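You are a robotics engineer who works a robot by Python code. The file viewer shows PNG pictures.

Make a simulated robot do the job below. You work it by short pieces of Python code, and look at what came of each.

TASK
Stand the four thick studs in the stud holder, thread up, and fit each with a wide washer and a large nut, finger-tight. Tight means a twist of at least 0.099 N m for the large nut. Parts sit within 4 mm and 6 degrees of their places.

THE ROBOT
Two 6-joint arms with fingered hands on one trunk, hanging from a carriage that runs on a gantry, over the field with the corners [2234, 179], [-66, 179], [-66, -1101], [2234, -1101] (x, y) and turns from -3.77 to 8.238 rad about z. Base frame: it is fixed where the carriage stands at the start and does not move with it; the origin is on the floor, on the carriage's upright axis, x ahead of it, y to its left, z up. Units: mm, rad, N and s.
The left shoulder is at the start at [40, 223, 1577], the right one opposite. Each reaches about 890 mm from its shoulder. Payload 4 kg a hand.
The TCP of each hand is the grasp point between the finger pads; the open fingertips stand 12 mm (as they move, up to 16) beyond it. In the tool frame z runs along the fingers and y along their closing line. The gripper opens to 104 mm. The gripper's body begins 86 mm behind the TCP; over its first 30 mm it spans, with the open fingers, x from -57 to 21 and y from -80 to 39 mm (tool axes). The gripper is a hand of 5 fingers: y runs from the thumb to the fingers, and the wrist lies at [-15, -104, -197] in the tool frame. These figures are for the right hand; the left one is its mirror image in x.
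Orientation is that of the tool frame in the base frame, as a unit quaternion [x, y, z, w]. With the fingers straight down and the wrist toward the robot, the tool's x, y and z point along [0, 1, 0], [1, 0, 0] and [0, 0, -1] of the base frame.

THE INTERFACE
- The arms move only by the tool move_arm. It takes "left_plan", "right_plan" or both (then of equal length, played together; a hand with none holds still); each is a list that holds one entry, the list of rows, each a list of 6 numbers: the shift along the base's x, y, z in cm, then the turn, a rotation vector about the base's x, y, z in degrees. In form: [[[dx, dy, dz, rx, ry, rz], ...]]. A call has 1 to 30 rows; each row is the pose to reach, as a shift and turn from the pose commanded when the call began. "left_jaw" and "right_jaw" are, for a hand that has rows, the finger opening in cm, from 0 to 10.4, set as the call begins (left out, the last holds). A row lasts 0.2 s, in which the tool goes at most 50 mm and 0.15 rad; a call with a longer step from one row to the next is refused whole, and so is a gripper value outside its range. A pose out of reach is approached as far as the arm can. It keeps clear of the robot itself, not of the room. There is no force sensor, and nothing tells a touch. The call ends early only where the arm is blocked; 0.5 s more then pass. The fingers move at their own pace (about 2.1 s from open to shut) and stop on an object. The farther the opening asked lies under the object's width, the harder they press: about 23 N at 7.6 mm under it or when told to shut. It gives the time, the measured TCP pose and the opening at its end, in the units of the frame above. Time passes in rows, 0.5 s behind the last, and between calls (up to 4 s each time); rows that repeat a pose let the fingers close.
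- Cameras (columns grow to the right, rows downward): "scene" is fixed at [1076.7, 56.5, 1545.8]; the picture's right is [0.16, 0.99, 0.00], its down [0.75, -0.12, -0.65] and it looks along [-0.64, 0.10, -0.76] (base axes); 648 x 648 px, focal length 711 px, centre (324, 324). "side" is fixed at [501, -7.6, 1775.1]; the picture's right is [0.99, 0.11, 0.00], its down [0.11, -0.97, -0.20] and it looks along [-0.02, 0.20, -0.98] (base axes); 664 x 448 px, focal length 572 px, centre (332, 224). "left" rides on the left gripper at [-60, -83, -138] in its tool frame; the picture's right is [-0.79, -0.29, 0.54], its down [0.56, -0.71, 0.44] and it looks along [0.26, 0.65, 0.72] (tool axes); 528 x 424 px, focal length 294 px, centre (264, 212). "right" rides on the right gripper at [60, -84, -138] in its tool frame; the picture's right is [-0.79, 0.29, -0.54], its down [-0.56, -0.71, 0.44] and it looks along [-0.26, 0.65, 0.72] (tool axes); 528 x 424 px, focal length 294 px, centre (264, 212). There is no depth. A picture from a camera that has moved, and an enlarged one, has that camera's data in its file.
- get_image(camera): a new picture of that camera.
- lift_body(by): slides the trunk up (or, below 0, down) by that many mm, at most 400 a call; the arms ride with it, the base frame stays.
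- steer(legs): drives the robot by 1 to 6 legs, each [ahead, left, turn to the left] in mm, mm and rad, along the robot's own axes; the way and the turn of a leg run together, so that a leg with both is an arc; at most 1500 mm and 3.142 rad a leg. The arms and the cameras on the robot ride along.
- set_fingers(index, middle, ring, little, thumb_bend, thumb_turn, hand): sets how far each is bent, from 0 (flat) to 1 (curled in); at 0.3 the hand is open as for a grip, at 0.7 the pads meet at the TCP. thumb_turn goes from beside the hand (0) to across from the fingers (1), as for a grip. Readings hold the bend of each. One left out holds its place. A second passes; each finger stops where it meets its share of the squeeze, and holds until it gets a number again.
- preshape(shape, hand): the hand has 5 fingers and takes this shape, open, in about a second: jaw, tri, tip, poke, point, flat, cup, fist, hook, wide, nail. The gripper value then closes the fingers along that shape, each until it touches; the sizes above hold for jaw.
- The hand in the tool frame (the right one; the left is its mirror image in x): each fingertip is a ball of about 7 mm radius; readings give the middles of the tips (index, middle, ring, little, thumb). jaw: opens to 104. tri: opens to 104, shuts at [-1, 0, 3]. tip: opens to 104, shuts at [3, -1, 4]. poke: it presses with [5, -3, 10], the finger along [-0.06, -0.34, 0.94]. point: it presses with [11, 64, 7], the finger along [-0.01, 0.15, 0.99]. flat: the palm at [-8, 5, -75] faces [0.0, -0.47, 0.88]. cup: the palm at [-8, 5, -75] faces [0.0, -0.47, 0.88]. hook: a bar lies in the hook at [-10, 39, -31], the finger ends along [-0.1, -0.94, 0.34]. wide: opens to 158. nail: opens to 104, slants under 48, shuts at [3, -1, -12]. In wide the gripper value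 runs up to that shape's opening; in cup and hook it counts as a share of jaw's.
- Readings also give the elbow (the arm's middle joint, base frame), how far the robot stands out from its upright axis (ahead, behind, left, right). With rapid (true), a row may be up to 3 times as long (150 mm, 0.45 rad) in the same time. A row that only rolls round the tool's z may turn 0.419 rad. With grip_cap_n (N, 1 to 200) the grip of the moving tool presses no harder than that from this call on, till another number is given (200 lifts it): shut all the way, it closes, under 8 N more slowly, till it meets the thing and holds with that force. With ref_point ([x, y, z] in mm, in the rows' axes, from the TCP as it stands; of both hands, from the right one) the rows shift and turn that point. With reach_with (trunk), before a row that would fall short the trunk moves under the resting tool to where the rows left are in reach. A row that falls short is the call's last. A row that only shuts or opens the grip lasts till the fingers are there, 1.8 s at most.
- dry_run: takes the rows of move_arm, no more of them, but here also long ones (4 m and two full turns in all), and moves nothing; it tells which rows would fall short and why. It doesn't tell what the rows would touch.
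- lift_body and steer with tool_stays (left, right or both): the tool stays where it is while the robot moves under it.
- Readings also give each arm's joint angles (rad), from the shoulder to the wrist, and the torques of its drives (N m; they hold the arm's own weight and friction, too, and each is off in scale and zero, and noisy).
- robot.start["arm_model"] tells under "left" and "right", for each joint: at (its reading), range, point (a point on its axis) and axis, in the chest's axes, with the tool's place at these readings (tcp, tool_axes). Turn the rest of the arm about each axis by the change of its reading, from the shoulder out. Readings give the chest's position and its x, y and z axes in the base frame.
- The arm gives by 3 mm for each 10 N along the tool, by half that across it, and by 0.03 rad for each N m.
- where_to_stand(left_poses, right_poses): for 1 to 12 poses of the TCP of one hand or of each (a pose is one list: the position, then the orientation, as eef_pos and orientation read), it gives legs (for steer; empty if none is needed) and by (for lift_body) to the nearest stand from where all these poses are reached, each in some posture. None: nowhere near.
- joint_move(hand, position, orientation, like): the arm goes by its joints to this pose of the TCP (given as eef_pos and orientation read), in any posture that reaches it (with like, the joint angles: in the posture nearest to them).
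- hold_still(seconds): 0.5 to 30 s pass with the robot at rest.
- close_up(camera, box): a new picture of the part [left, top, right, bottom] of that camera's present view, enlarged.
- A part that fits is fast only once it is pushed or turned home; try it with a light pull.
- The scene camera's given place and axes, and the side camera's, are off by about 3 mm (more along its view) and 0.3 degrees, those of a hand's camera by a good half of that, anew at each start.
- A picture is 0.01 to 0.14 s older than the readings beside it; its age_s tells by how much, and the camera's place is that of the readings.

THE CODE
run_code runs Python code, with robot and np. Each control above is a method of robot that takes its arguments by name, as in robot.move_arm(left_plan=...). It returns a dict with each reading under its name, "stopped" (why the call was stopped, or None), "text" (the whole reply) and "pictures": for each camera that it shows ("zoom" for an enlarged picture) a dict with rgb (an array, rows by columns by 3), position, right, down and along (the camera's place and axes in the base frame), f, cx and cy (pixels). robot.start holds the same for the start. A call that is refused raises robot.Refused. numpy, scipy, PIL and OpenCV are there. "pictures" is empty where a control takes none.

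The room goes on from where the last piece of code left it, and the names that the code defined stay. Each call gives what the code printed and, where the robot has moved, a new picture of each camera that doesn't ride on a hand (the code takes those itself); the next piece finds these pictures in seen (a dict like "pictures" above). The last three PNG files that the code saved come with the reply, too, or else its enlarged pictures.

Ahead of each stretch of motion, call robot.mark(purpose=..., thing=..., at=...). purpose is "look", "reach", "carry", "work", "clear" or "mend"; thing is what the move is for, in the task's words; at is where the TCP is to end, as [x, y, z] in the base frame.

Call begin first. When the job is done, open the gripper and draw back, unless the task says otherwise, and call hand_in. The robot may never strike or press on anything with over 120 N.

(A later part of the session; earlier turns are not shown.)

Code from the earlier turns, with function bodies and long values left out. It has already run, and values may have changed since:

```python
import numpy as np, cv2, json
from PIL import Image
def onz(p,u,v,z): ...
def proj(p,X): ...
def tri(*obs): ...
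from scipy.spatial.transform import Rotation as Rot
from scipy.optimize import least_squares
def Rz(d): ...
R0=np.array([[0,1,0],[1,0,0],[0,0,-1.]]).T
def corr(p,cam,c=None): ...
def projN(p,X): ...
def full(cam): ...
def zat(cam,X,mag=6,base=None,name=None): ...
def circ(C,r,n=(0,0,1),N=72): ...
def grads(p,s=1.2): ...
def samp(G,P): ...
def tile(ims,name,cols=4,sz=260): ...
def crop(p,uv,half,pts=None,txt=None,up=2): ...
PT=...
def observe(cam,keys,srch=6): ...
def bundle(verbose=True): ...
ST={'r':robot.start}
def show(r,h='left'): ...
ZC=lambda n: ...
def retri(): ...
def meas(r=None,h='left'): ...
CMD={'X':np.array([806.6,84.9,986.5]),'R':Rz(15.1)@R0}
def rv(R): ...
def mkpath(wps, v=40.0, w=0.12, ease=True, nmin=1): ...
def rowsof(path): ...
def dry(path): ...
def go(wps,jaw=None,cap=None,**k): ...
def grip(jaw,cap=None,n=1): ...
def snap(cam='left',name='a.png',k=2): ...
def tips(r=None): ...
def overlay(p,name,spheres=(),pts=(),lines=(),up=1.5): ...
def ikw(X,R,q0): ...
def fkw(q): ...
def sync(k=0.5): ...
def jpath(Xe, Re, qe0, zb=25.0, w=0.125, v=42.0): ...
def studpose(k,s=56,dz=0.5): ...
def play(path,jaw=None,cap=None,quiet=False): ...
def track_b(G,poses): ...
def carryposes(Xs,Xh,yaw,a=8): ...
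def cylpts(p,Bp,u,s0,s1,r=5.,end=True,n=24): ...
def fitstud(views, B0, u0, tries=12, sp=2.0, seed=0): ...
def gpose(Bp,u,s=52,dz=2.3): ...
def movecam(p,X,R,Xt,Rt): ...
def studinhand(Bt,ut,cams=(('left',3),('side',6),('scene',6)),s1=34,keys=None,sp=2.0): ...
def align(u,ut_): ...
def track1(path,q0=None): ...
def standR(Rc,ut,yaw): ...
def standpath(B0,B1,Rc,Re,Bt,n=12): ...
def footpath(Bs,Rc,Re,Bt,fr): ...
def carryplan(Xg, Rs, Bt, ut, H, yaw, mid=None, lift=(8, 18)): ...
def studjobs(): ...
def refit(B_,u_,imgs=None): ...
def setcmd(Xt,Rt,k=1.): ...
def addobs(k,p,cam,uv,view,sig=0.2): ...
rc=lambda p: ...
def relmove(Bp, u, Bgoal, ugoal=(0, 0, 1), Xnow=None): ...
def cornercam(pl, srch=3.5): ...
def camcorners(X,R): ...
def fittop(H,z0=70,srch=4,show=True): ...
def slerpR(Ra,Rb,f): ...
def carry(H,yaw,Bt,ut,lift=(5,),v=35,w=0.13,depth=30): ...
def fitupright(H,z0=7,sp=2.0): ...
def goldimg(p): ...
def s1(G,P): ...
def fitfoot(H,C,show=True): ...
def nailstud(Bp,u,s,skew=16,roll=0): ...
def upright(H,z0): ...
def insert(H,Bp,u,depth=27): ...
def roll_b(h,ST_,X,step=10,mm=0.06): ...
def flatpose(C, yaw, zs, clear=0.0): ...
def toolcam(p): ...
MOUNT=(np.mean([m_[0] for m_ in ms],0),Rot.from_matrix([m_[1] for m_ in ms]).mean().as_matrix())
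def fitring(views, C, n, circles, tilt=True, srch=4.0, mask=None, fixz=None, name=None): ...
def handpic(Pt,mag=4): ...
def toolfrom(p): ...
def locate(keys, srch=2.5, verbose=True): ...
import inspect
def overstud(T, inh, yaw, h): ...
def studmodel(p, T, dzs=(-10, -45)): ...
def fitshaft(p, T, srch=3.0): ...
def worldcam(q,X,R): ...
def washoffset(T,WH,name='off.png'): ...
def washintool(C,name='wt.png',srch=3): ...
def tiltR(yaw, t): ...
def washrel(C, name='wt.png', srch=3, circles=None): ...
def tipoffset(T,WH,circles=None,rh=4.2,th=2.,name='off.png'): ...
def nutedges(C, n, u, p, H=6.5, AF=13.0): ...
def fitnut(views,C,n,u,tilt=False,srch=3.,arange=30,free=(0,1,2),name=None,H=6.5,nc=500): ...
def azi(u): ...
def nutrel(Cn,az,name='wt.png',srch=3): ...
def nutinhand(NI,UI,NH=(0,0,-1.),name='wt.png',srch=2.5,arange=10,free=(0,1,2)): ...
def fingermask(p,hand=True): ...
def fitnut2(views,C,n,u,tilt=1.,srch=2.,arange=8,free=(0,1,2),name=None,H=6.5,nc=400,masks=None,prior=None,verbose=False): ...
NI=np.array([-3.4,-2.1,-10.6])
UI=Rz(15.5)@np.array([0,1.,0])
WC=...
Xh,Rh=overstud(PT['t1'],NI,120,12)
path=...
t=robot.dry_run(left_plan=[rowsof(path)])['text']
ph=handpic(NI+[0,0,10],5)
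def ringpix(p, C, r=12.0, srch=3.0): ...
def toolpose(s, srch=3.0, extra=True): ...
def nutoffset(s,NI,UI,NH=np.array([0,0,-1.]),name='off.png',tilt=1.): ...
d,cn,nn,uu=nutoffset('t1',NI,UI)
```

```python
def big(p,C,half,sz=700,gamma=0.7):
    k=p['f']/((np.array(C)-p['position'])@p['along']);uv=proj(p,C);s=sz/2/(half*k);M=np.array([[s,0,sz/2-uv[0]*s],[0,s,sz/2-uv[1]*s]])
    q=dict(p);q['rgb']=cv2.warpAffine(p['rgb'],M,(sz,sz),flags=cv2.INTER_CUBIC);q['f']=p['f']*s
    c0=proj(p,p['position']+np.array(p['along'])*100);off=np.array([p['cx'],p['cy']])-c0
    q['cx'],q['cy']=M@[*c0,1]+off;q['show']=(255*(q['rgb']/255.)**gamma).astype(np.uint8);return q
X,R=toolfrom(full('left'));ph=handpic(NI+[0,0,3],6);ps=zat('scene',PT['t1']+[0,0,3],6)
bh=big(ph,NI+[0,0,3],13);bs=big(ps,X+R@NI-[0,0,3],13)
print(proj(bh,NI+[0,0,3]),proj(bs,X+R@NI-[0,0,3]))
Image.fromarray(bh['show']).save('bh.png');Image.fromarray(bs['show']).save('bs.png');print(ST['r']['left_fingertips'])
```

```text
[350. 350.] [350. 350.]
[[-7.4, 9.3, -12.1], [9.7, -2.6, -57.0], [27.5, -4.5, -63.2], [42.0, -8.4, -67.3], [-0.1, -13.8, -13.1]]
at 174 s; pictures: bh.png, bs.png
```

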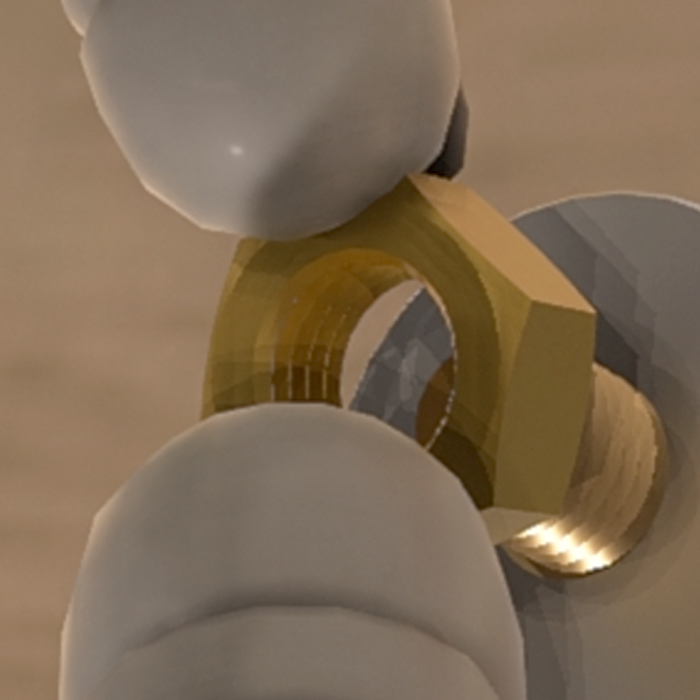

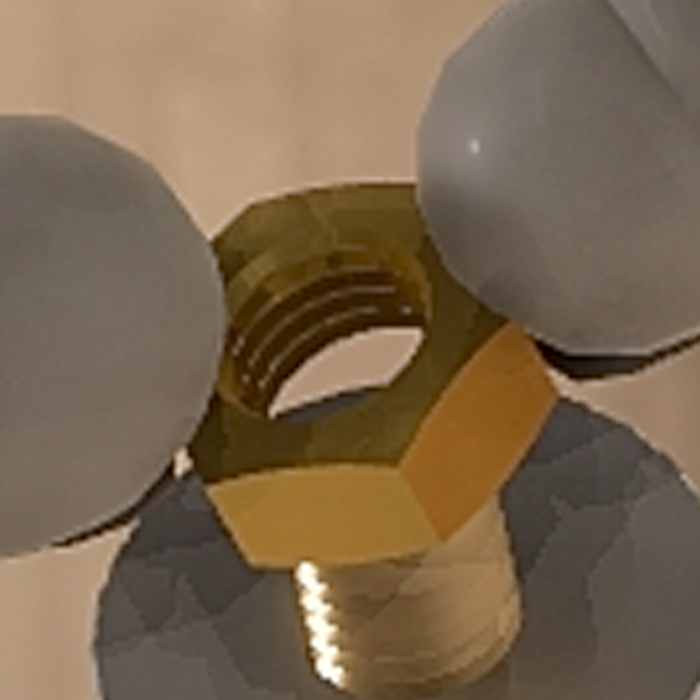

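```python
def nutpnp(obs,C0,az0,H=6.5,AF=13.):
    # obs: (camera, corner index (clockwise from above), 0 top / 1 bottom, u, v, view id); the hand view may shift
    def pose(x):
        Q=Rot.from_rotvec(x[3:6]/7).as_matrix()@Rz(az0);return C0+x[:3],Q
    def res(x):
        c,Q=pose(x);r=[x[6:9]/1.0]
        for p,k,b,u,v,h in obs:
            a=np.radians(-30-60*k);P=c+Q@[AF/np.sqrt(3)*np.cos(a),AF/np.sqrt(3)*np.sin(a),-(H-0.7) if b else -0.7]
            r.append((proj(p,P-h*x[6:9])-[u,v])*((P-p['position'])@p['along'])/p['f']/0.1)
        return np.concatenate(r)
    s=least_squares(res,np.zeros(9));c,Q=pose(s.x);print('rms mm',np.round(0.1*np.sqrt((s.fun[3:]**2).mean()),2),'hand shift',s.x[6:9]);return c,Q,s.x[6:9]
bw=worldcam(bh,X,R)
obs=[(bw,0,0,408,176,1),(bw,1,0,533,301,1),(bw,1,1,596,316,1),(bw,2,0,493,507,1),(bw,2,1,558,513,1),
     (bs,0,0,516,321,0),(bs,0,1,558,394,0),(bs,1,0,399,465,0),(bs,1,1,441,541,0),(bs,2,0,206,487,0),(bs,2,1,251,565,0)]
c,Q,sh=nutpnp(obs,X+R@NI,104)
print(c,np.round(Q[:,2],3),'tilt',np.degrees(np.arccos(Q[2,2])),'az',azi(Q[:,0]),'tool',R.T@(c-X-sh),np.round(R.T@Q[:,2],3))
c2,n2,u2,sc,_=fitnut2([bs,worldcam(bh,X+sh,R)],c,Q[:,2],Q[:,0],tilt=0.3,srch=0.4,arange=2,nc=50,name='n1.png');print(c2,np.round(n2,3),azi(u2),sc)
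```

```text
rms mm 0.07 hand shift [-1.5 -1.3  1.1]
[517.   -4.4 912.6] [ 0.  -0.2  1. ] tilt 11.355447312012776 az 109.54063308772541 tool [-2.3 -1.4 -5.1] [ 0.  -0.2 -1. ]
[517.1  -4.4 912.9] [ 0.  -0.2  1. ] 109.4516741590775 0.5557177320640246
at 174 s; pictures: n1.png
```

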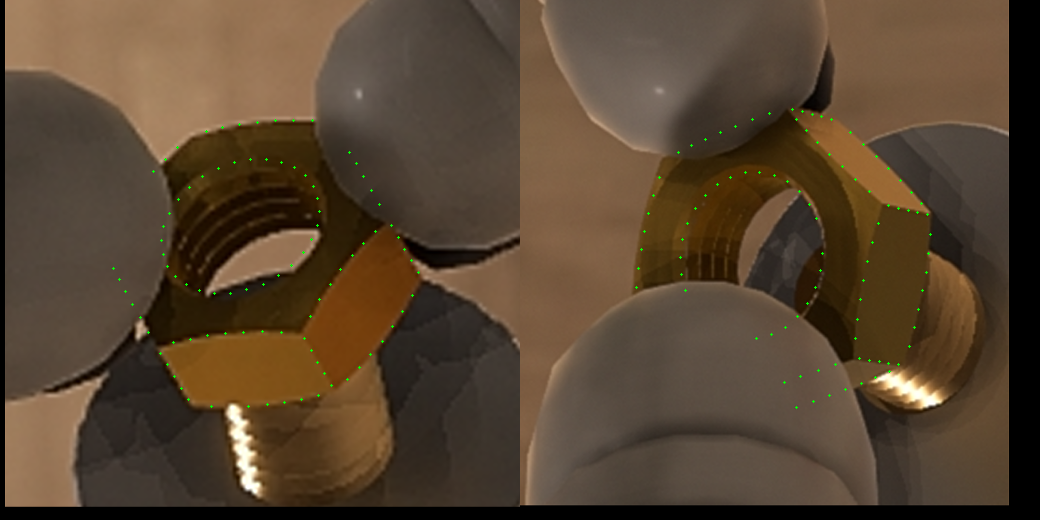

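```python
np.set_printoptions(precision=2,suppress=True)
def toolfix(s,verbose=True):
    X,R,obs,ims=toolpose(s)
    def state(x): return X+x[:3],Rot.from_rotvec(x[3:6]/100).as_matrix()@R
    def res(x):
        Xn,Rn=state(x);r=[x[:3]/1.0,x[3:6]/0.2]
        for p,uv,C,k,sc in obs:
            q=movecam(p,X,R,Xn,Rn);r.append((proj(q,C)-uv)*((C-q['position'])@q['along'])/q['f']/0.15)
        return np.concatenate(r)
    so=least_squares(res,np.zeros(6));Xn,Rn=state(so.x)
    if verbose: print('tool',Xn,'picture',X,'reading',meas()[0],'cost',round(so.cost,1),[(o[3],round(float(o[4]),2)) for o in obs])
    return Xn,Rn
Xn,Rn=toolfix('t1');bw=worldcam(bh,Xn,Rn)
for k,b,uh,us in((0,0,(408,176),(516,321)),(1,0,(533,301),(399,465)),(1,1,(596,316),(441,541)),(2,0,(493,507),(206,487)),(2,1,(558,513),(251,565))):
    print(k,b,tri((bw,*uh),(bs,*us)))
c2,n2,u2,sc,_=fitnut2([bs,bw],c,Q[:,2],Q[:,0],tilt=0.3,srch=2,arange=2,nc=300,name='n1.png',verbose=True);print(c2,n2,azi(u2),sc,'tool',Rn.T@(c2-Xn),Rn.T@n2)
```

```text
tool [515.46  -2.54 907.02] picture [515.76  -2.97 906.42] reading [516.   -3.1 908. ] cost 1.5 [('t1', 0.57), ('t2', 0.86)]
0 0 (array([522.25,   3.25, 917.11]), [0.25, 0.25])
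1 0 (array([527.95,  -1.41, 916.46]), [0.23, 0.23])
1 1 (array([527.79,  -0.5 , 911.74]), [0.22, 0.22])
2 0 (array([526.73,  -8.58, 915.25]), [0.15, 0.15])
2 1 (array([526.63,  -7.56, 910.55]), [0.08, 0.08])
0.414 [518.39, -4.37, 914.2] [0.026, -0.173, 0.985] 111.8
0.413 [518.34, -4.33, 914.08] [0.035, -0.167, 0.985] 111.7
0.412 [518.11, -2.55, 912.1] [0.037, -0.194, 0.98] 109.0
0.411 [518.5, -4.26, 914.34] [0.03, -0.159, 0.987] 111.4
0.386 [518.07, -4.34, 913.77] [-0.003, -0.183, 0.983] 110.9
0.384 [517.46, -2.33, 910.84] [0.01, -0.13, 0.991] 111.2
[518.39  -4.37 914.2 ] [ 0.03 -0.17  0.98] 111.82666110893884 0.4138671247570973 tool [-1.67 -3.06 -7.17] [ 0.06 -0.16 -0.98]
at 174 s; pictures: n1.png
```

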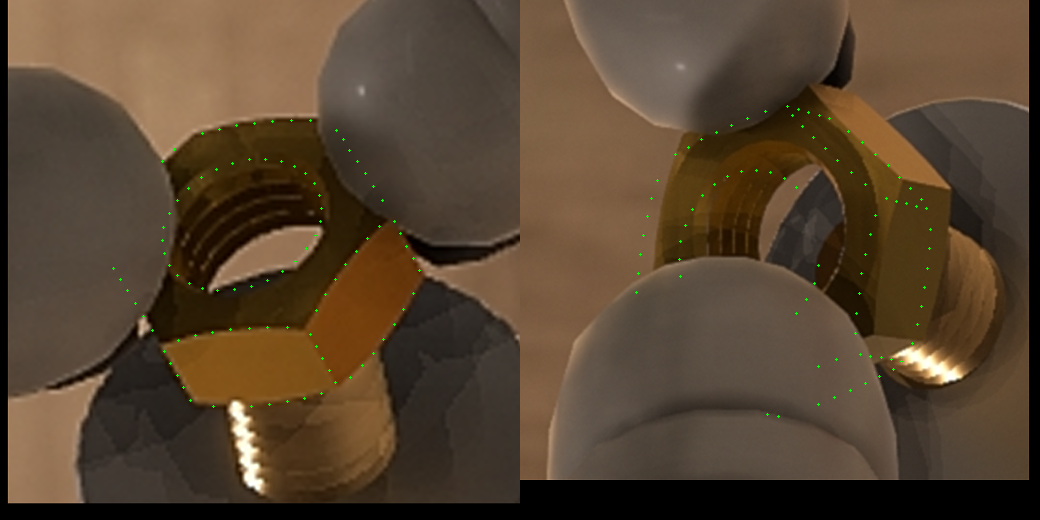

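```python
src=inspect.getsource(nutedges).replace("np.maximum(0,np.hypot(AF/2,s)-AF/2*0.97)*0.58","np.maximum(0,np.hypot(AF/2,s)-AF/2*0.93)*0.58");exec(src)
c2,n2,u2,sc,_=fitnut2([bs,bw],[521,-4.05,916.75],[0.02,-0.19,0.98],[np.cos(np.radians(109.5)),np.sin(np.radians(109.5)),0],tilt=0.3,srch=0.6,arange=2,nc=100,name='n1.png',verbose=True)
NI=Rn.T@(c2-Xn);NH=Rn.T@n2;UI=Rn.T@u2;print(NI,NH,UI)
def levelR(yaw,NH):
    R=Rz(yaw)@R0;n=R@NH;a=np.cross(n,[0,0,1.]);s=np.linalg.norm(a)
    return Rot.from_rotvec(a/max(s,1e-9)*np.arcsin(s)).as_matrix()@R
def nutpose(s,yaw,h,NI_=None,NH_=None):
    R=levelR(yaw,NH if NH_ is None else NH_);return PT[s]+[0,0,h]-R@(NI if NI_ is None else NI_),R
q=np.array(ST['r']['left_joint angles'])
for y in range(120,-141,-10):
    X,R=nutpose('t1',y,6);q,e,mar=ikw(X,R,q);print(y,np.round(q,2).tolist(),round(e,1),round(mar.min(),2))
```

```text
0.498 [520.84, -3.93, 916.96] [-0.022, -0.146, 0.989] 110.4
0.494 [520.92, -4.0, 917.1] [-0.013, -0.167, 0.986] 110.6
0.494 [520.8, -4.01, 916.94] [-0.015, -0.182, 0.983] 110.4
0.494 [520.92, -4.0, 917.1] [-0.016, -0.167, 0.986] 110.6
0.489 [520.73, -4.01, 916.78] [-0.02, -0.189, 0.982] 110.4
0.484 [521.03, -4.01, 917.23] [-0.011, -0.162, 0.987] 111.2
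[-4.02 -3.91 -9.91] [ 0.09 -0.12 -0.99] [-0.17  0.98 -0.13]
120 [-0.39, 0.07, 0.0, 1.99, -0.37, -1.94, 2.0] 0.0 0.07
110 [-0.42, 0.05, 0.0, 2.01, -0.43, -1.84, 1.84] 0.0 0.17
100 [-0.46, 0.05, 0.0, 2.03, -0.47, -1.73, 1.69] 0.0 0.27
90 [-0.51, 0.05, 0.0, 2.05, -0.49, -1.63, 1.55] 0.0 0.38
80 [-0.55, 0.06, 0.0, 2.07, -0.49, -1.52, 1.42] 0.0 0.44
70 [-0.59, 0.08, 0.0, 2.09, -0.47, -1.42, 1.29] 0.0 0.42
60 [-0.64, 0.11, 0.0, 2.11, -0.44, -1.32, 1.16] 0.0 0.4
50 [-0.68, 0.15, 0.0, 2.13, -0.39, -1.22, 1.04] 0.0 0.38
40 [-0.72, 0.2, 0.0, 2.15, -0.32, -1.13, 0.91] 0.0 0.37
30 [-0.75, 0.26, 0.0, 2.16, -0.25, -1.05, 0.79] 0.0 0.36
20 [-0.79, 0.32, 0.0, 2.17, -0.16, -0.96, 0.66] 0.0 0.35
10 [-0.81, 0.4, 0.0, 2.17, -0.07, -0.89, 0.53] 0.0 0.34
0 [-0.84, 0.48, 0.0, 2.18, 0.04, -0.82, 0.39] 0.0 0.31
-10 [-0.86, 0.56, 0.0, 2.18, 0.16, -0.76, 0.23] 0.0 0.29
-20 [-0.87, 0.64, 0.0, 2.18, 0.29, -0.71, 0.06] 0.0 0.28
-30 [-0.88, 0.72, 0.0, 2.18, 0.44, -0.67, -0.12] 0.0 0.27
-40 [-0.88, 0.8, 0.0, 2.18, 0.6, -0.65, -0.32] 0.0 0.27
-50 [-0.87, 0.87, 0.0, 2.18, 0.77, -0.66, -0.54] 0.0 0.28
-60 [-0.84, 0.93, 0.0, 2.17, 0.93, -0.69, -0.76] 0.0 0.31
-70 [-0.8, 0.96, 0.0, 2.16, 1.07, -0.76, -0.98] 0.0 0.35
-80 [-0.75, 0.96, 0.0, 2.14, 1.17, -0.87, -1.19] 0.0 0.37
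-90 [-0.69, 0.94, 0.0, 2.12, 1.23, -1.01, -1.37] 0.0 0.39
-100 [-0.63, 0.9, 0.0, 2.1, 1.25, -1.16, -1.54] 0.0 0.41
-110 [-0.57, 0.85, 0.0, 2.09, 1.25, -1.32, -1.69] 0.0 0.42
-120 [-0.51, 0.79, 0.0, 2.08, 1.21, -1.48, -1.84] 0.0 0.44
-130 [-0.46, 0.72, 0.0, 2.06, 1.16, -1.63, -1.98] 0.0 0.37
-140 [-0.41, 0.65, 0.0, 2.06, 1.08, -1.78, -2.14] 0.0 0.23
at 174 s; pictures: n1.png
```

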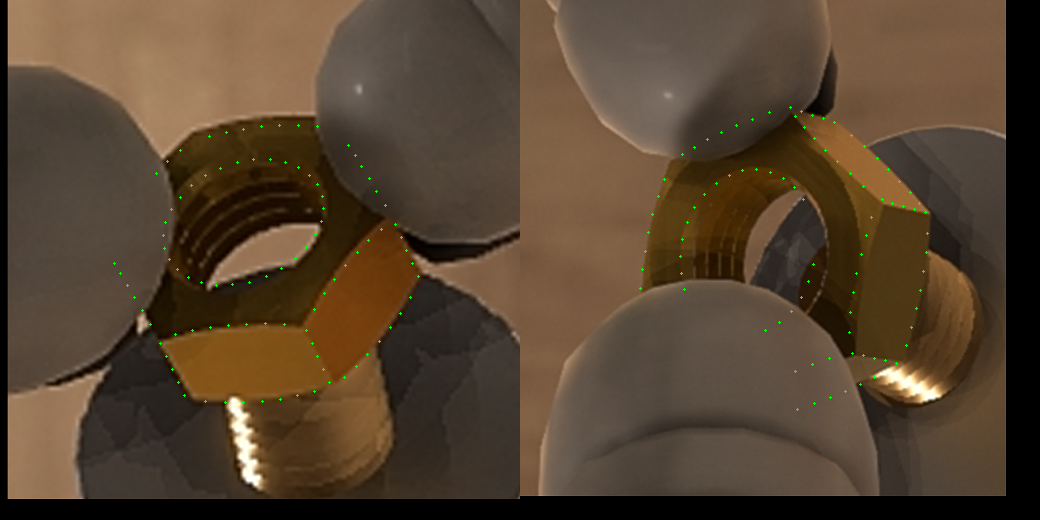

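```python
NH=Rn.T@np.array([0,-0.185,0.983]);NH/=np.linalg.norm(NH)
Xh,Rh=nutpose('t1',118,9.3)
path=mkpath([(Xh,Rh)],v=5,w=0.07,nmin=3);t=robot.dry_run(left_plan=[rowsof(path)])['text'];print(t[:300],len(path))
if t.startswith('every row'): r=play(path)
```

```text
every row is in reach
left fingertips at the last pose, as now bent (base frame): [[517.0, 9.0, 915.0], [507.0, 0.0, 962.0], [493.0, -9.0, 971.0], [481.0, -18.0, 976.0], [521.0, -13.0, 920.0]] 4
t 175.7 pos [513.8  -5.  905.2] err [-0.2  -1.98  0.21] rot err [-0.11, -0.19, 0.03] w 6.1 J [-0.408, 0.093, 0.0, 2.037, -0.316, -1.923, 1.988] chest z 1431.3
at 176 s; pictures: scene, side
```

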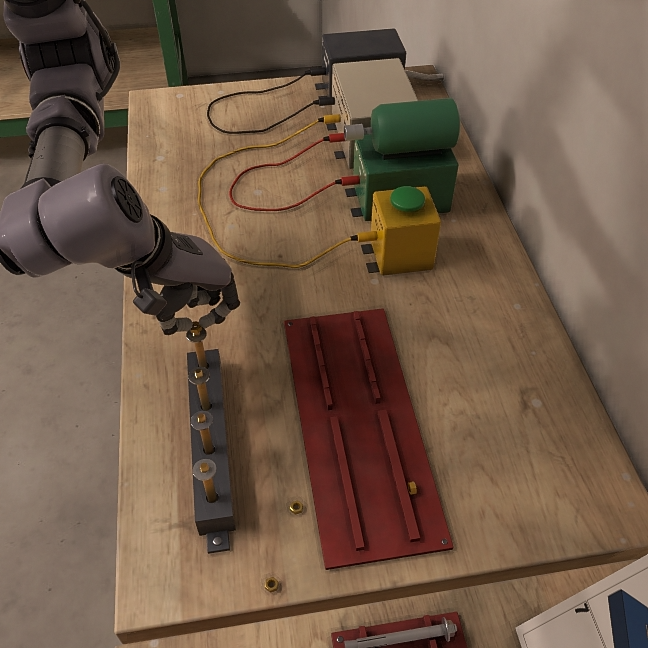

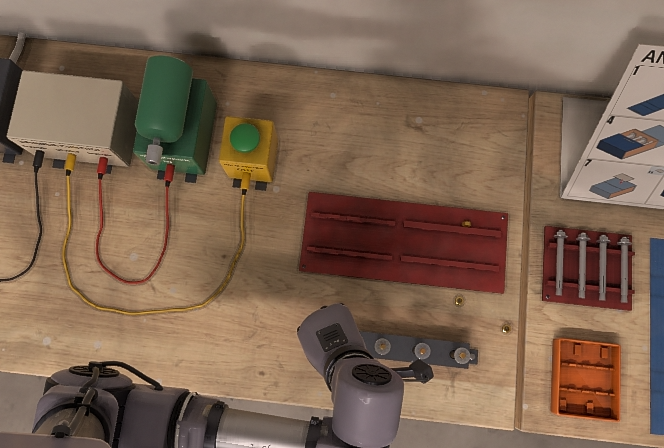

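```python
def nutoffset(s,NI,UI,NH,name='off.png',tilt=0.6,srch=1.2):
    Xn,Rn=toolfix(s);ph=handpic(NI+[0,0,3],6);ps=zat('scene',PT[s]+[0,0,3],6);pw=worldcam(ph,Xn,Rn)
    C0=Xn+Rn@NI
    ch,nh_,uh,sh_,im1=fitnut2([pw],C0,Rn@NH,Rn@UI,tilt=tilt,srch=srch,arange=5,free=(0,1),nc=250)
    cs,ns,us,ss,im2=fitnut2([ps],ch,nh_,uh,tilt=tilt,srch=srch+0.5,arange=4,free=(0,1),nc=250)
    W,miss=tri((pw,*proj(pw,ch)),(ps,*proj(ps,cs)));n=nh_+ns;n/=np.linalg.norm(n)
    print('hand',ch-PT[s],nh_,round(azi(uh),1),round(sh_,2),'| scene',cs-PT[s],ns,round(azi(us),1),round(ss,2),'| both',W-PT[s],miss,'tool',Rn.T@(W-Xn))
    a=big(pw,ch-3*nh_,13,520);b=big(ps,cs-3*ns,13,520);out=[]
    for q,c,nn,uu in((a,ch,nh_,uh),(b,cs,ns,us)):
        im=q['show'].copy()
        for P in projN(q,nutedges(c,nn,uu,q)[0]): cv2.circle(im,(int(round(P[0])),int(round(P[1]))),1,(0,255,0),-1)
        out.append(im)
    Image.fromarray(np.hstack(out)).save(name)
    return W,n,(uh+us)/2,Xn,Rn
W,n,u,Xn,Rn=nutoffset('t1',NI,UI,NH)
```

```text
tool [513.84  -2.58 903.25] picture [513.51  -3.   905.24] reading [513.8  -5.  905.2] cost 4.4 [('t1', 0.62), ('t2', 0.92)]
hand [0.25 0.19 7.57] [0.03 0.   1.  ] 107.9 0.53 | scene [-0.58  0.21  7.57] [0.06 0.01 1.  ] 107.6 0.57 | both [0.87 0.19 8.9 ] [0.27, 0.27] tool [ -4.73  -4.85 -11.17]
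at 176 s; pictures: off.png
```

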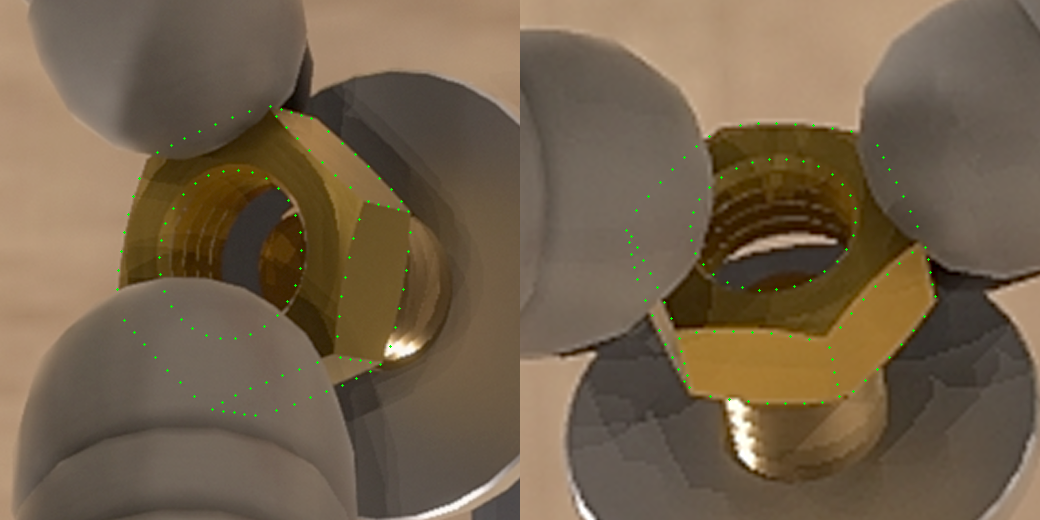

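```python
X0=CMD['X'].copy()
r=play([(X0+[-0.6,-0.2,-1.5],CMD['R']),(X0+[-0.6,-0.2,-3],CMD['R']),(X0+[-0.6,-0.2,-4.2],CMD['R'])])
```

```text
t 176.8 pos [514.9  -2.2 904.1] err [1.5  1.02 3.31] rot err [0.14, -0.24, 0.04] w 6.9 J [-0.405, 0.098, 0.0, 2.03, -0.311, -1.918, 1.991] chest z 1431.4
at 177 s; pictures: scene, side
```

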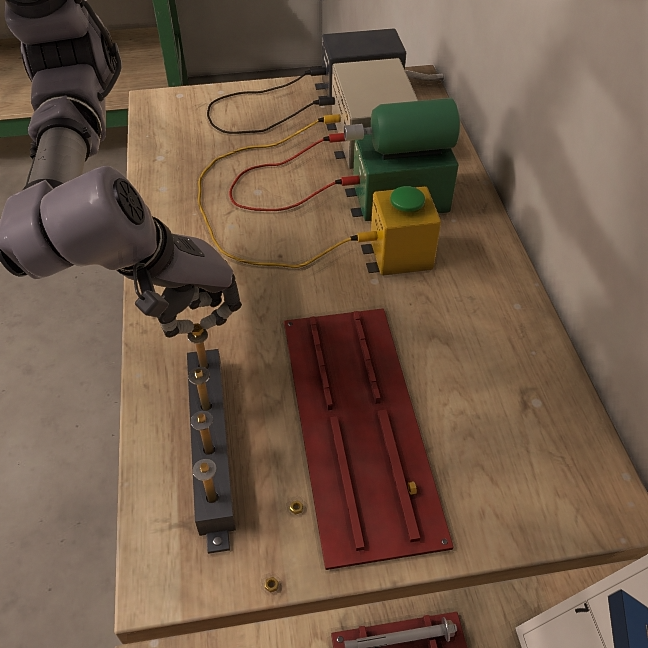

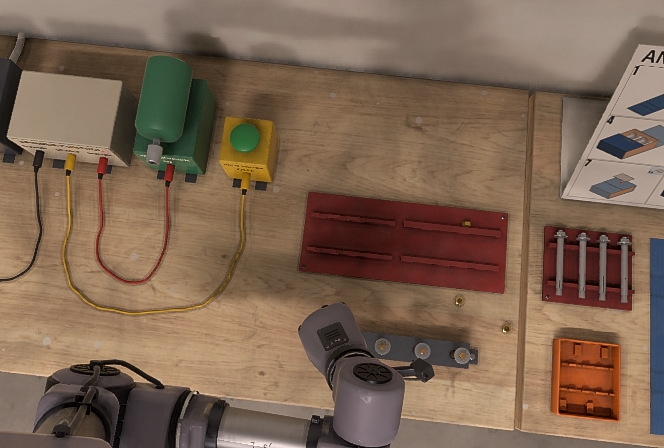

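```python
W,n,u,Xn,Rn=nutoffset('t1',NI,UI,NH)
```

```text
tool [515.43  -2.32 904.5 ] picture [514.2   -2.41 903.49] reading [514.9  -2.2 904.1] cost 11.7 [('t1', 0.66), ('t2', 0.9)]
hand [2.29 0.43 8.83] [0.01 0.02 1.  ] 110.5 0.51 | scene [3.78 1.89 8.83] [0.05 0.01 1.  ] 107.8 0.6 | both [-1.86  1.28  2.38] [0.01, 0.01] tool [-1.96 -0.85 -3.68]
at 177 s; pictures: off.png
```

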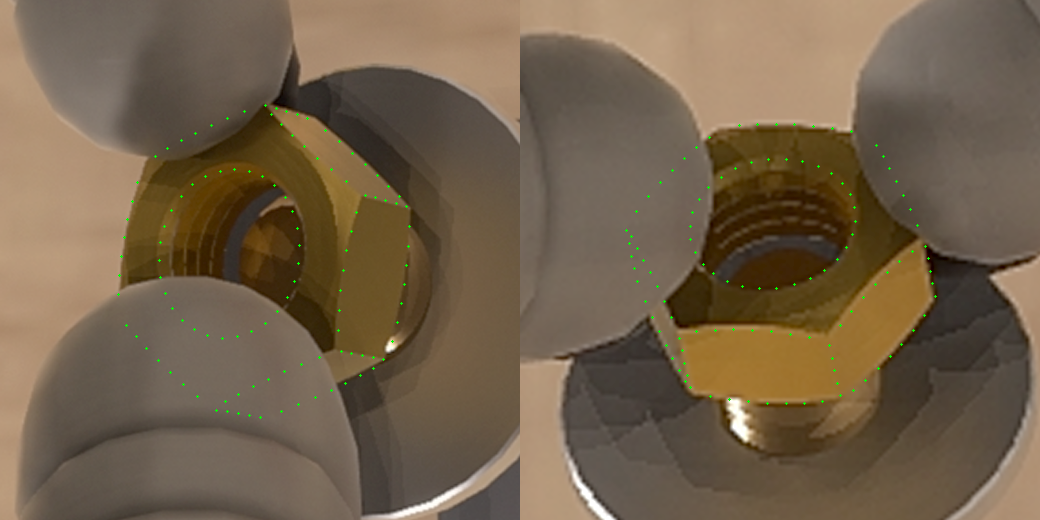

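```python
ps=zat('scene',PT['t1']+[0,0,-10],6,name='s_t1')
uv,sc,P=ringpix(ps,WC['t1']);Ws=onz(ps,*uv,897.6);print('washer by scene',Ws-WC['t1'],sc)
X,R,obs,ims=toolpose('t1')
for p,uv,C,k,sc in obs: print(k,onz(p,*uv,897.6)-C,sc)
print(ST['r']['left_fingertips'])
ph=handpic(NI+[0,0,12],3);Image.fromarray(ph['rgb']).save('hp.png')
```

```text
washer by scene [0.71 1.19 0.  ] 0.656397550333726
t1 [-0.56  0.17  0.  ] 0.657986574076978
t2 [-1.16 -0.9   0.  ] 0.902615490565108
[[-7.4, 9.3, -12.1], [9.7, -2.6, -57.0], [27.5, -4.5, -63.2], [43.2, -6.6, -69.1], [-0.9, -14.3, -13.1]]
at 177 s; pictures: s_t1.png, hp.png
```

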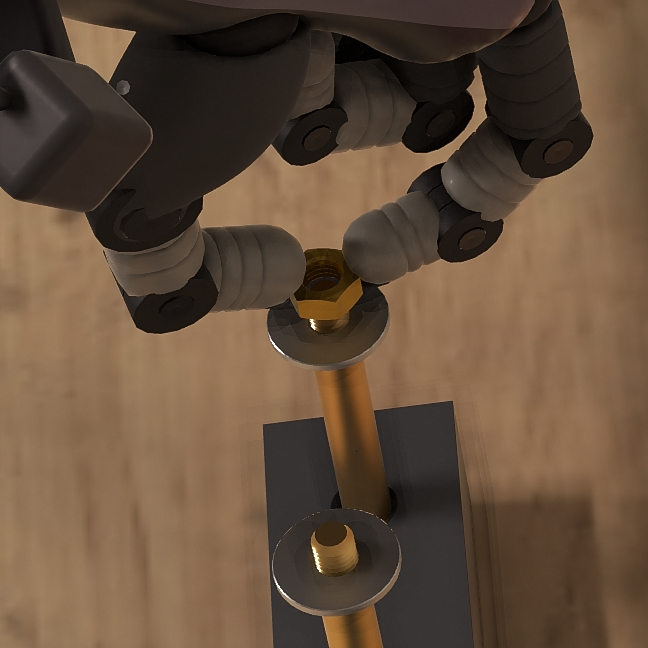

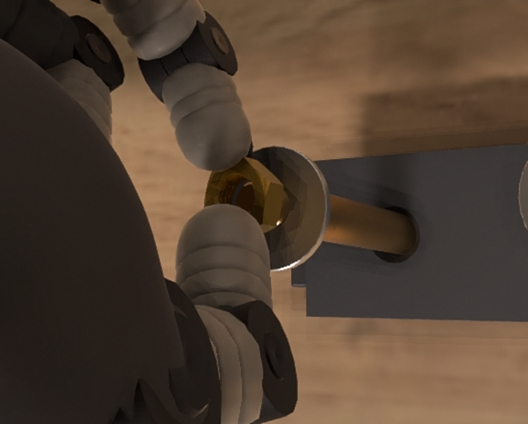

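```python
NI=np.array([-3.0,-2.4,-7.4])
print(nutpose('t1',118,4.2)[0],CMD['X'])
def turnpath(s,y0,y1,h0,h1,w=0.14,NI_=None,NH_=None,off=(0,0,0)):
    tot=abs(np.radians(y1-y0))/w;n=int(np.ceil(tot+1));sp=np.ones(n);sp[0]=0.55;sp[-1]=0.45;f=np.cumsum(sp)/sp.sum()
    out=[]
    for a in f:
        X,R=nutpose(s,y0+(y1-y0)*a,h0+(h1-h0)*a,NI_,NH_);out.append((X+off,R))
    return out
path=turnpath('t1',118,-2,4.0,3.6)
t=robot.dry_run(left_plan=[rowsof(path)])['text'];print(t[:200],len(path))
robot.mark(purpose='work',thing='large nut',at=[float(a) for a in PT['t1']+[0,0,-11]])
if t.startswith('every row'): r=play(path)
```

```text
[515.62  -3.41 902.51] [513.4   -3.22 900.79]
every row is in reach
left fingertips at the last pose, as now bent (base frame): [[530.0, -8.0, 912.0], [527.0, 5.0, 959.0], [527.0, 22.0, 968.0], [527.0, 37.0, 974.0], [509.0, -1.0, 917.0]] 16
t 180.4 pos [520.3  -0.2 902.4] err [-0.42 -1.04  0.49] rot err [0.08, -0.24, 0.03] w 5.9 J [-0.82, 0.485, 0.0, 2.196, 0.087, -0.881, 0.333] chest z 1431.4
at 180 s; pictures: scene, side
```

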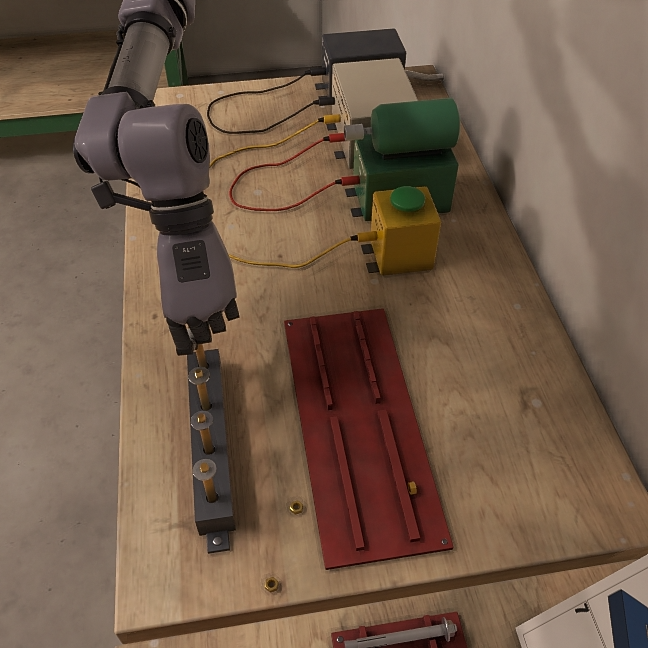

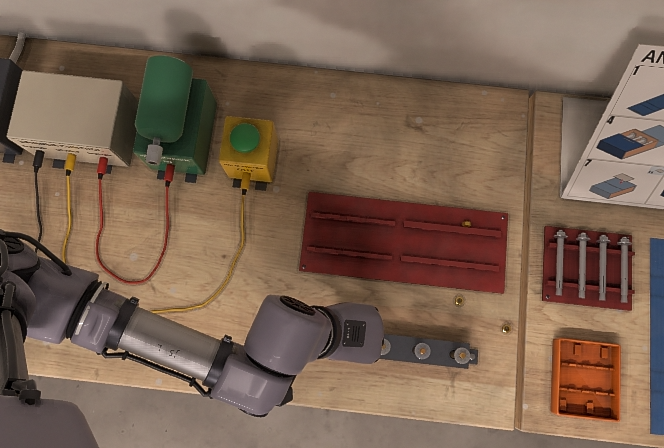

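```python
ph=handpic(NI+[0,0,3],6);Xp,Rp=toolfrom(full('left'));pw=worldcam(ph,Xp,Rp)
ch,nh_,uh,sh_,im1=fitnut2([pw],Xp+Rp@NI,[0,0,1],Rp@UI,tilt=0.8,srch=1.5,arange=12,free=(0,1),nc=400,name='n1.png')
print(Rp.T@(ch-Xp),nh_,azi(uh),azi(Rp@UI),sh_)
uv,sc,P=ringpix(pw,WC['t1']);print('washer',onz(pw,*uv,897.6)-WC['t1'],sc,'nut',ch-PT['t1'])
zat('scene',PT['t1'],6,name='s_t1');print(ST['r']['left_fingertips'])
```

```text
[-3.88 -3.28 -7.34] [-0.   -0.04  1.  ] -8.734066192425258 -11.832890800496878 0.40180250049976673
washer [-1.79 -1.42  0.  ] 0.6639014842768842 nut [-1.62 -1.05  4.52]
[[-7.4, 9.3, -12.1], [9.7, -2.6, -57.0], [27.5, -4.5, -63.2], [43.2, -6.6, -69.1], [-0.9, -14.3, -13.1]]
at 180 s; pictures: n1.png, s_t1.png
```

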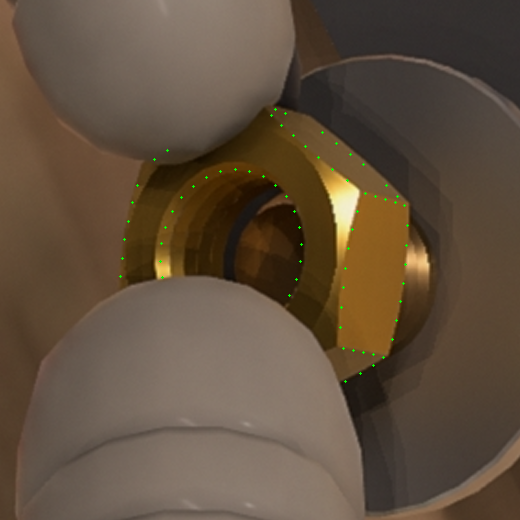

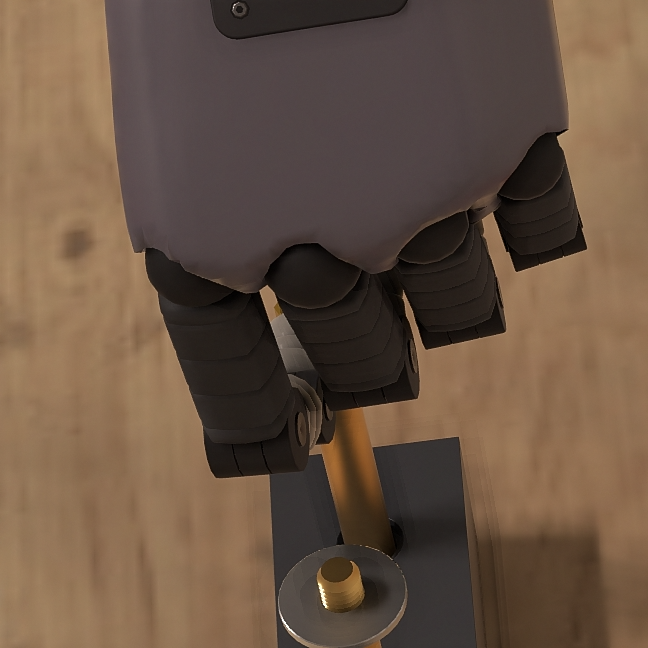

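```python
NI=np.array([-3.3,-2.8,-7.4])
path=turnpath('t1',-2,-135,3.3,2.7)
t=robot.dry_run(left_plan=[rowsof(path)])['text'];print(t[:200],len(path))
if t.startswith('every row'): r=play(path)
```

```text
every row is in reach
left fingertips at the last pose, as now bent (base frame): [[509.0, -8.0, 911.0], [520.0, -15.0, 958.0], [533.0, -26.0, 967.0], [544.0, -36.0, 973.0], [528.0, 3.0, 916.0]] 18
t 184.5 pos [521.   -7.2 902.8] err [-0.06 -0.52  1.82] rot err [0.02, 0.34, -0.09] w 7.3 J [-0.449, 0.674, 0.0, 2.087, 1.068, -1.698, -2.051] chest z 1431.3
at 184 s; pictures: scene, side
```

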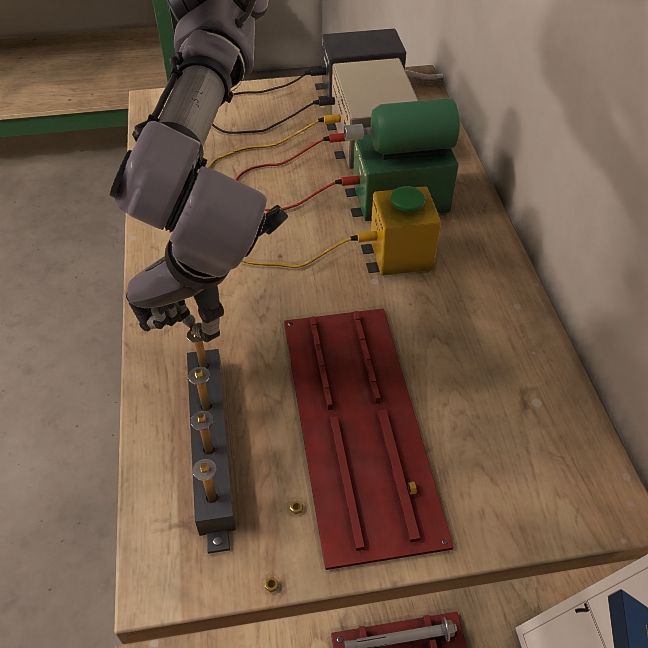

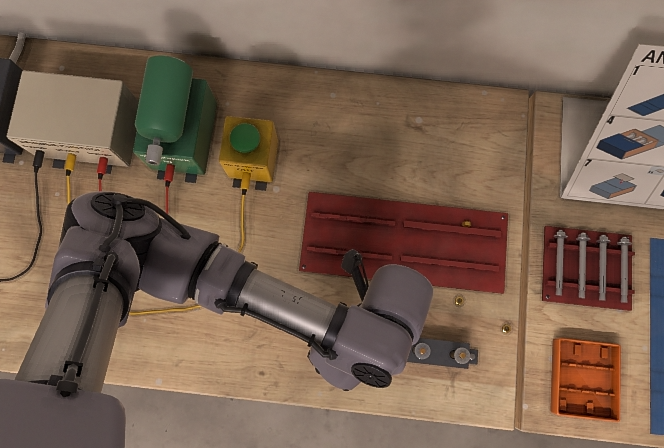

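```python
def nutstate(s,NI,UI,name='n1.png',arange=12,z=None,tilt=0.5):
    # nut over its washer from the hand camera alone: both are taken to lie on one upright axis
    base=full('left');Xp,Rp=toolfrom(base);ph=handpic(NI+[0,0,3],6);pw=worldcam(ph,Xp,Rp)
    ch,nh_,uh,sh_,im1=fitnut2([pw],Xp+Rp@NI,[0,0,1],Rp@UI,tilt=tilt,srch=1.5,arange=arange,free=(0,1),nc=400,name=name)
    p2=worldcam(toolcam(zat('left',WC[s]+[0,0,2],4,base)),Xp,Rp);uv,sc,P=ringpix(p2,WC[s],srch=4);Wc=onz(p2,*uv,WC[s][2])
    o=pw['position'];d=ch-o;t=((Wc-o)[:2]@d[:2])/(d[:2]@d[:2]);N=o+t*d
    print('nut top over washer %.2f'%(N[2]-Wc[2]),'side miss %.2f'%np.linalg.norm((N-Wc)[:2]),'tool',Rp.T@(N-Xp),'axis',nh_,'flat az %.1f'%azi(uh),'in tool %.1f'%(azi(Rp.T@uh)-90),'sc %.2f %.2f'%(sh_,sc),'washer seen off',(Wc-WC[s])[:2])
    return N[2]-Wc[2],azi(uh),Rp.T@(N-Xp)
hh,az,ni=nutstate('t1',NI,UI)
zat('scene',PT['t1'],6,name='s_t1');print(ST['r']['left_fingertips'])
```

```text
nut top over washer 11.68 side miss 0.25 tool [-3.15 -2.5  -6.94] axis [-0.06 -0.06  1.  ] flat az -141.7 in tool 6.6 sc 0.51 0.61 washer seen off [-0.14 -0.68]
[[-7.4, 9.3, -12.1], [9.7, -2.6, -57.0], [27.5, -4.5, -63.2], [43.2, -6.6, -69.1], [-0.2, -14.2, -12.7]]
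at 184 s; pictures: n1.png, s_t1.png
```

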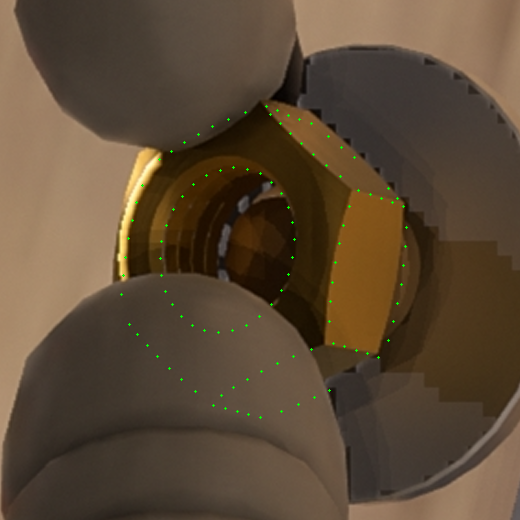

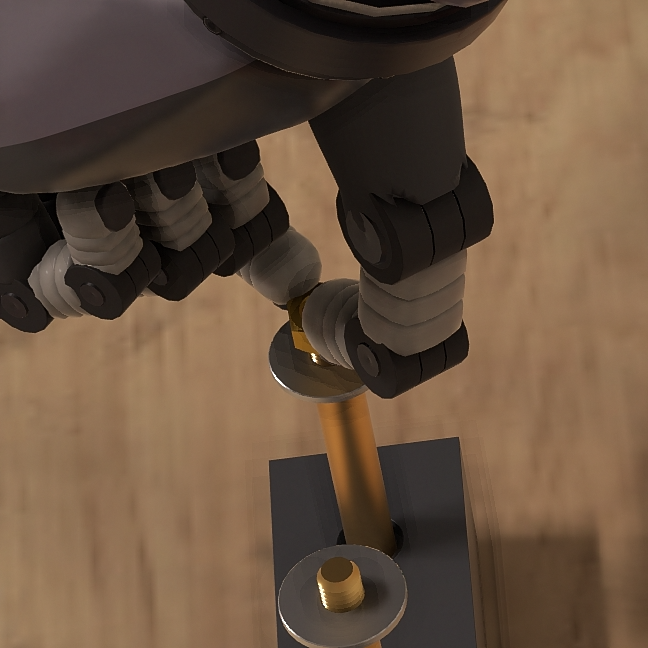

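```python
r=play([(CMD['X']+[0,0,1.2],CMD['R'])],jaw=25)
```

```text
t 185.1 pos [520.8  -7.3 902.9] err [-0.26 -0.62  0.72] rot err [0.25, 0.35, 0.19] w 8.4 J [-0.449, 0.674, 0.0, 2.089, 1.065, -1.7, -2.046] chest z 1431.3
at 185 s; pictures: scene, side
```

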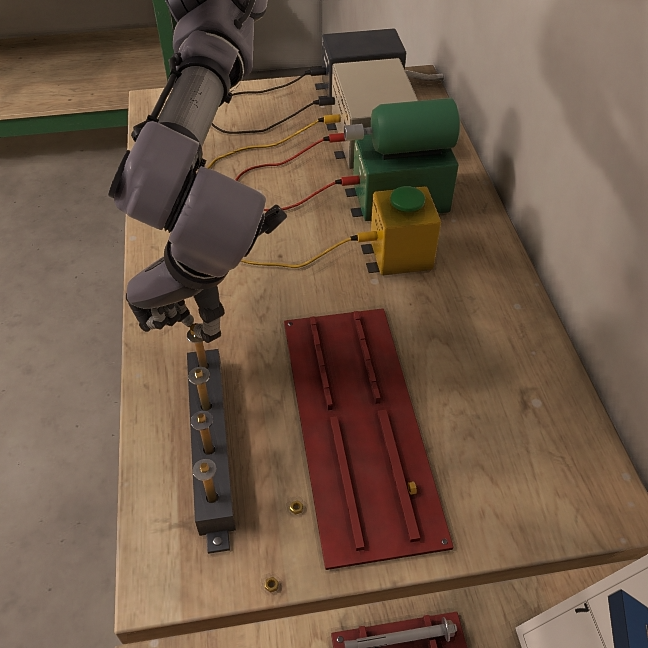

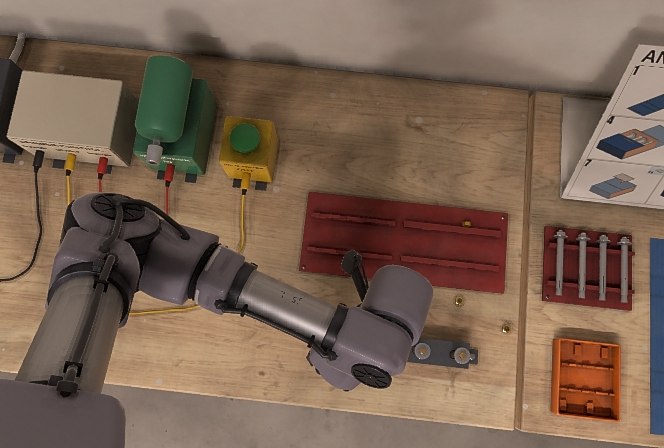

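```python
hh,az,ni=nutstate('t1',NI,UI,tilt=0.8)
zat('scene',PT['t1'],6,name='s_t1');print(ST['r']['left_fingertips'])
```

```text
nut top over washer 11.86 side miss 0.18 tool [-3.51 -3.08 -7.67] axis [-0.07 -0.07  0.99] flat az -142.3 in tool 7.5 sc 0.62 0.67 washer seen off [0.72 0.55]
[[-6.8, 8.9, -11.3], [9.7, -2.6, -57.0], [27.5, -4.5, -63.2], [43.2, -6.6, -69.1], [0.5, -15.4, -13.0]]
at 185 s; pictures: n1.png, s_t1.png
```

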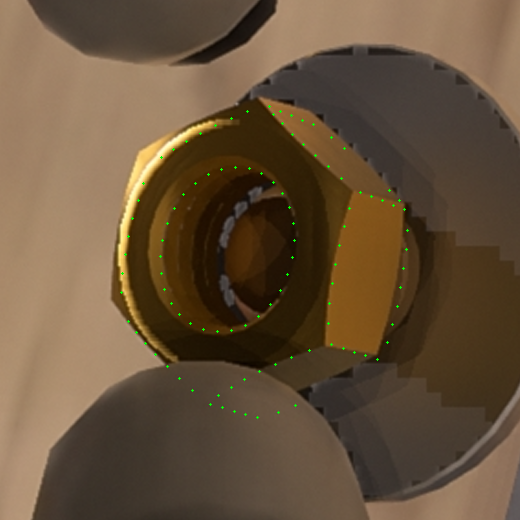

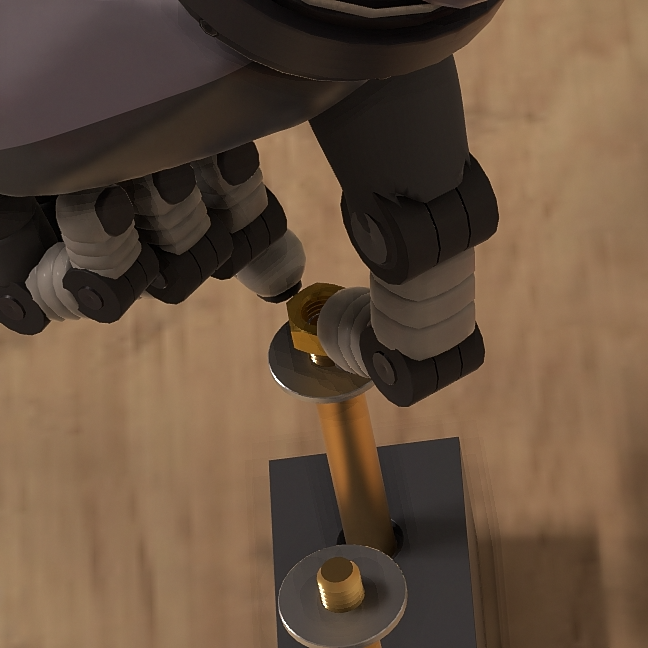

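```python
PM=np.array([-3.3,-1.5,0.])
def lp(s,yaw,z):
    R=Rz(yaw)@R0;X=WC[s]-R@PM;X[2]=z;return X,R
def easef(tot):
    n=int(np.ceil(tot+1));sp=np.ones(n);sp[0]=0.55;sp[-1]=0.45;return np.cumsum(sp)/sp.sum()
def roll(s,y0,y1,z0,z1,w,lift=0.):
    return [lp(s,y0+(y1-y0)*a,z0+(z1-z0)*a+lift*min(1,4*a,4*(1-a))) for a in easef(abs(np.radians(y1-y0))/w)]
p1=mkpath([lp('t1',-122,899.5)],v=10,w=0.13,ease=False)
path=p1+roll('t1',-122,112.5,899.5,896.3,0.33,lift=1.0)
t=robot.dry_run(left_plan=[rowsof(path)])['text'];print(t[:200],len(path))
try:
    if t.startswith('every row'): r=play(path)
except robot.Refused as e: print('refused',e)
```

```text
left hand would fall short: row 13, 14, 15, 16, 17 (row 13: joint 5 at its end (1 is at the shoulder); short by 1.0 mm and 2.618 rad; another posture of the arm reaches the last pose; with reach_with  17
at 185 s; pictures: scene, side
```

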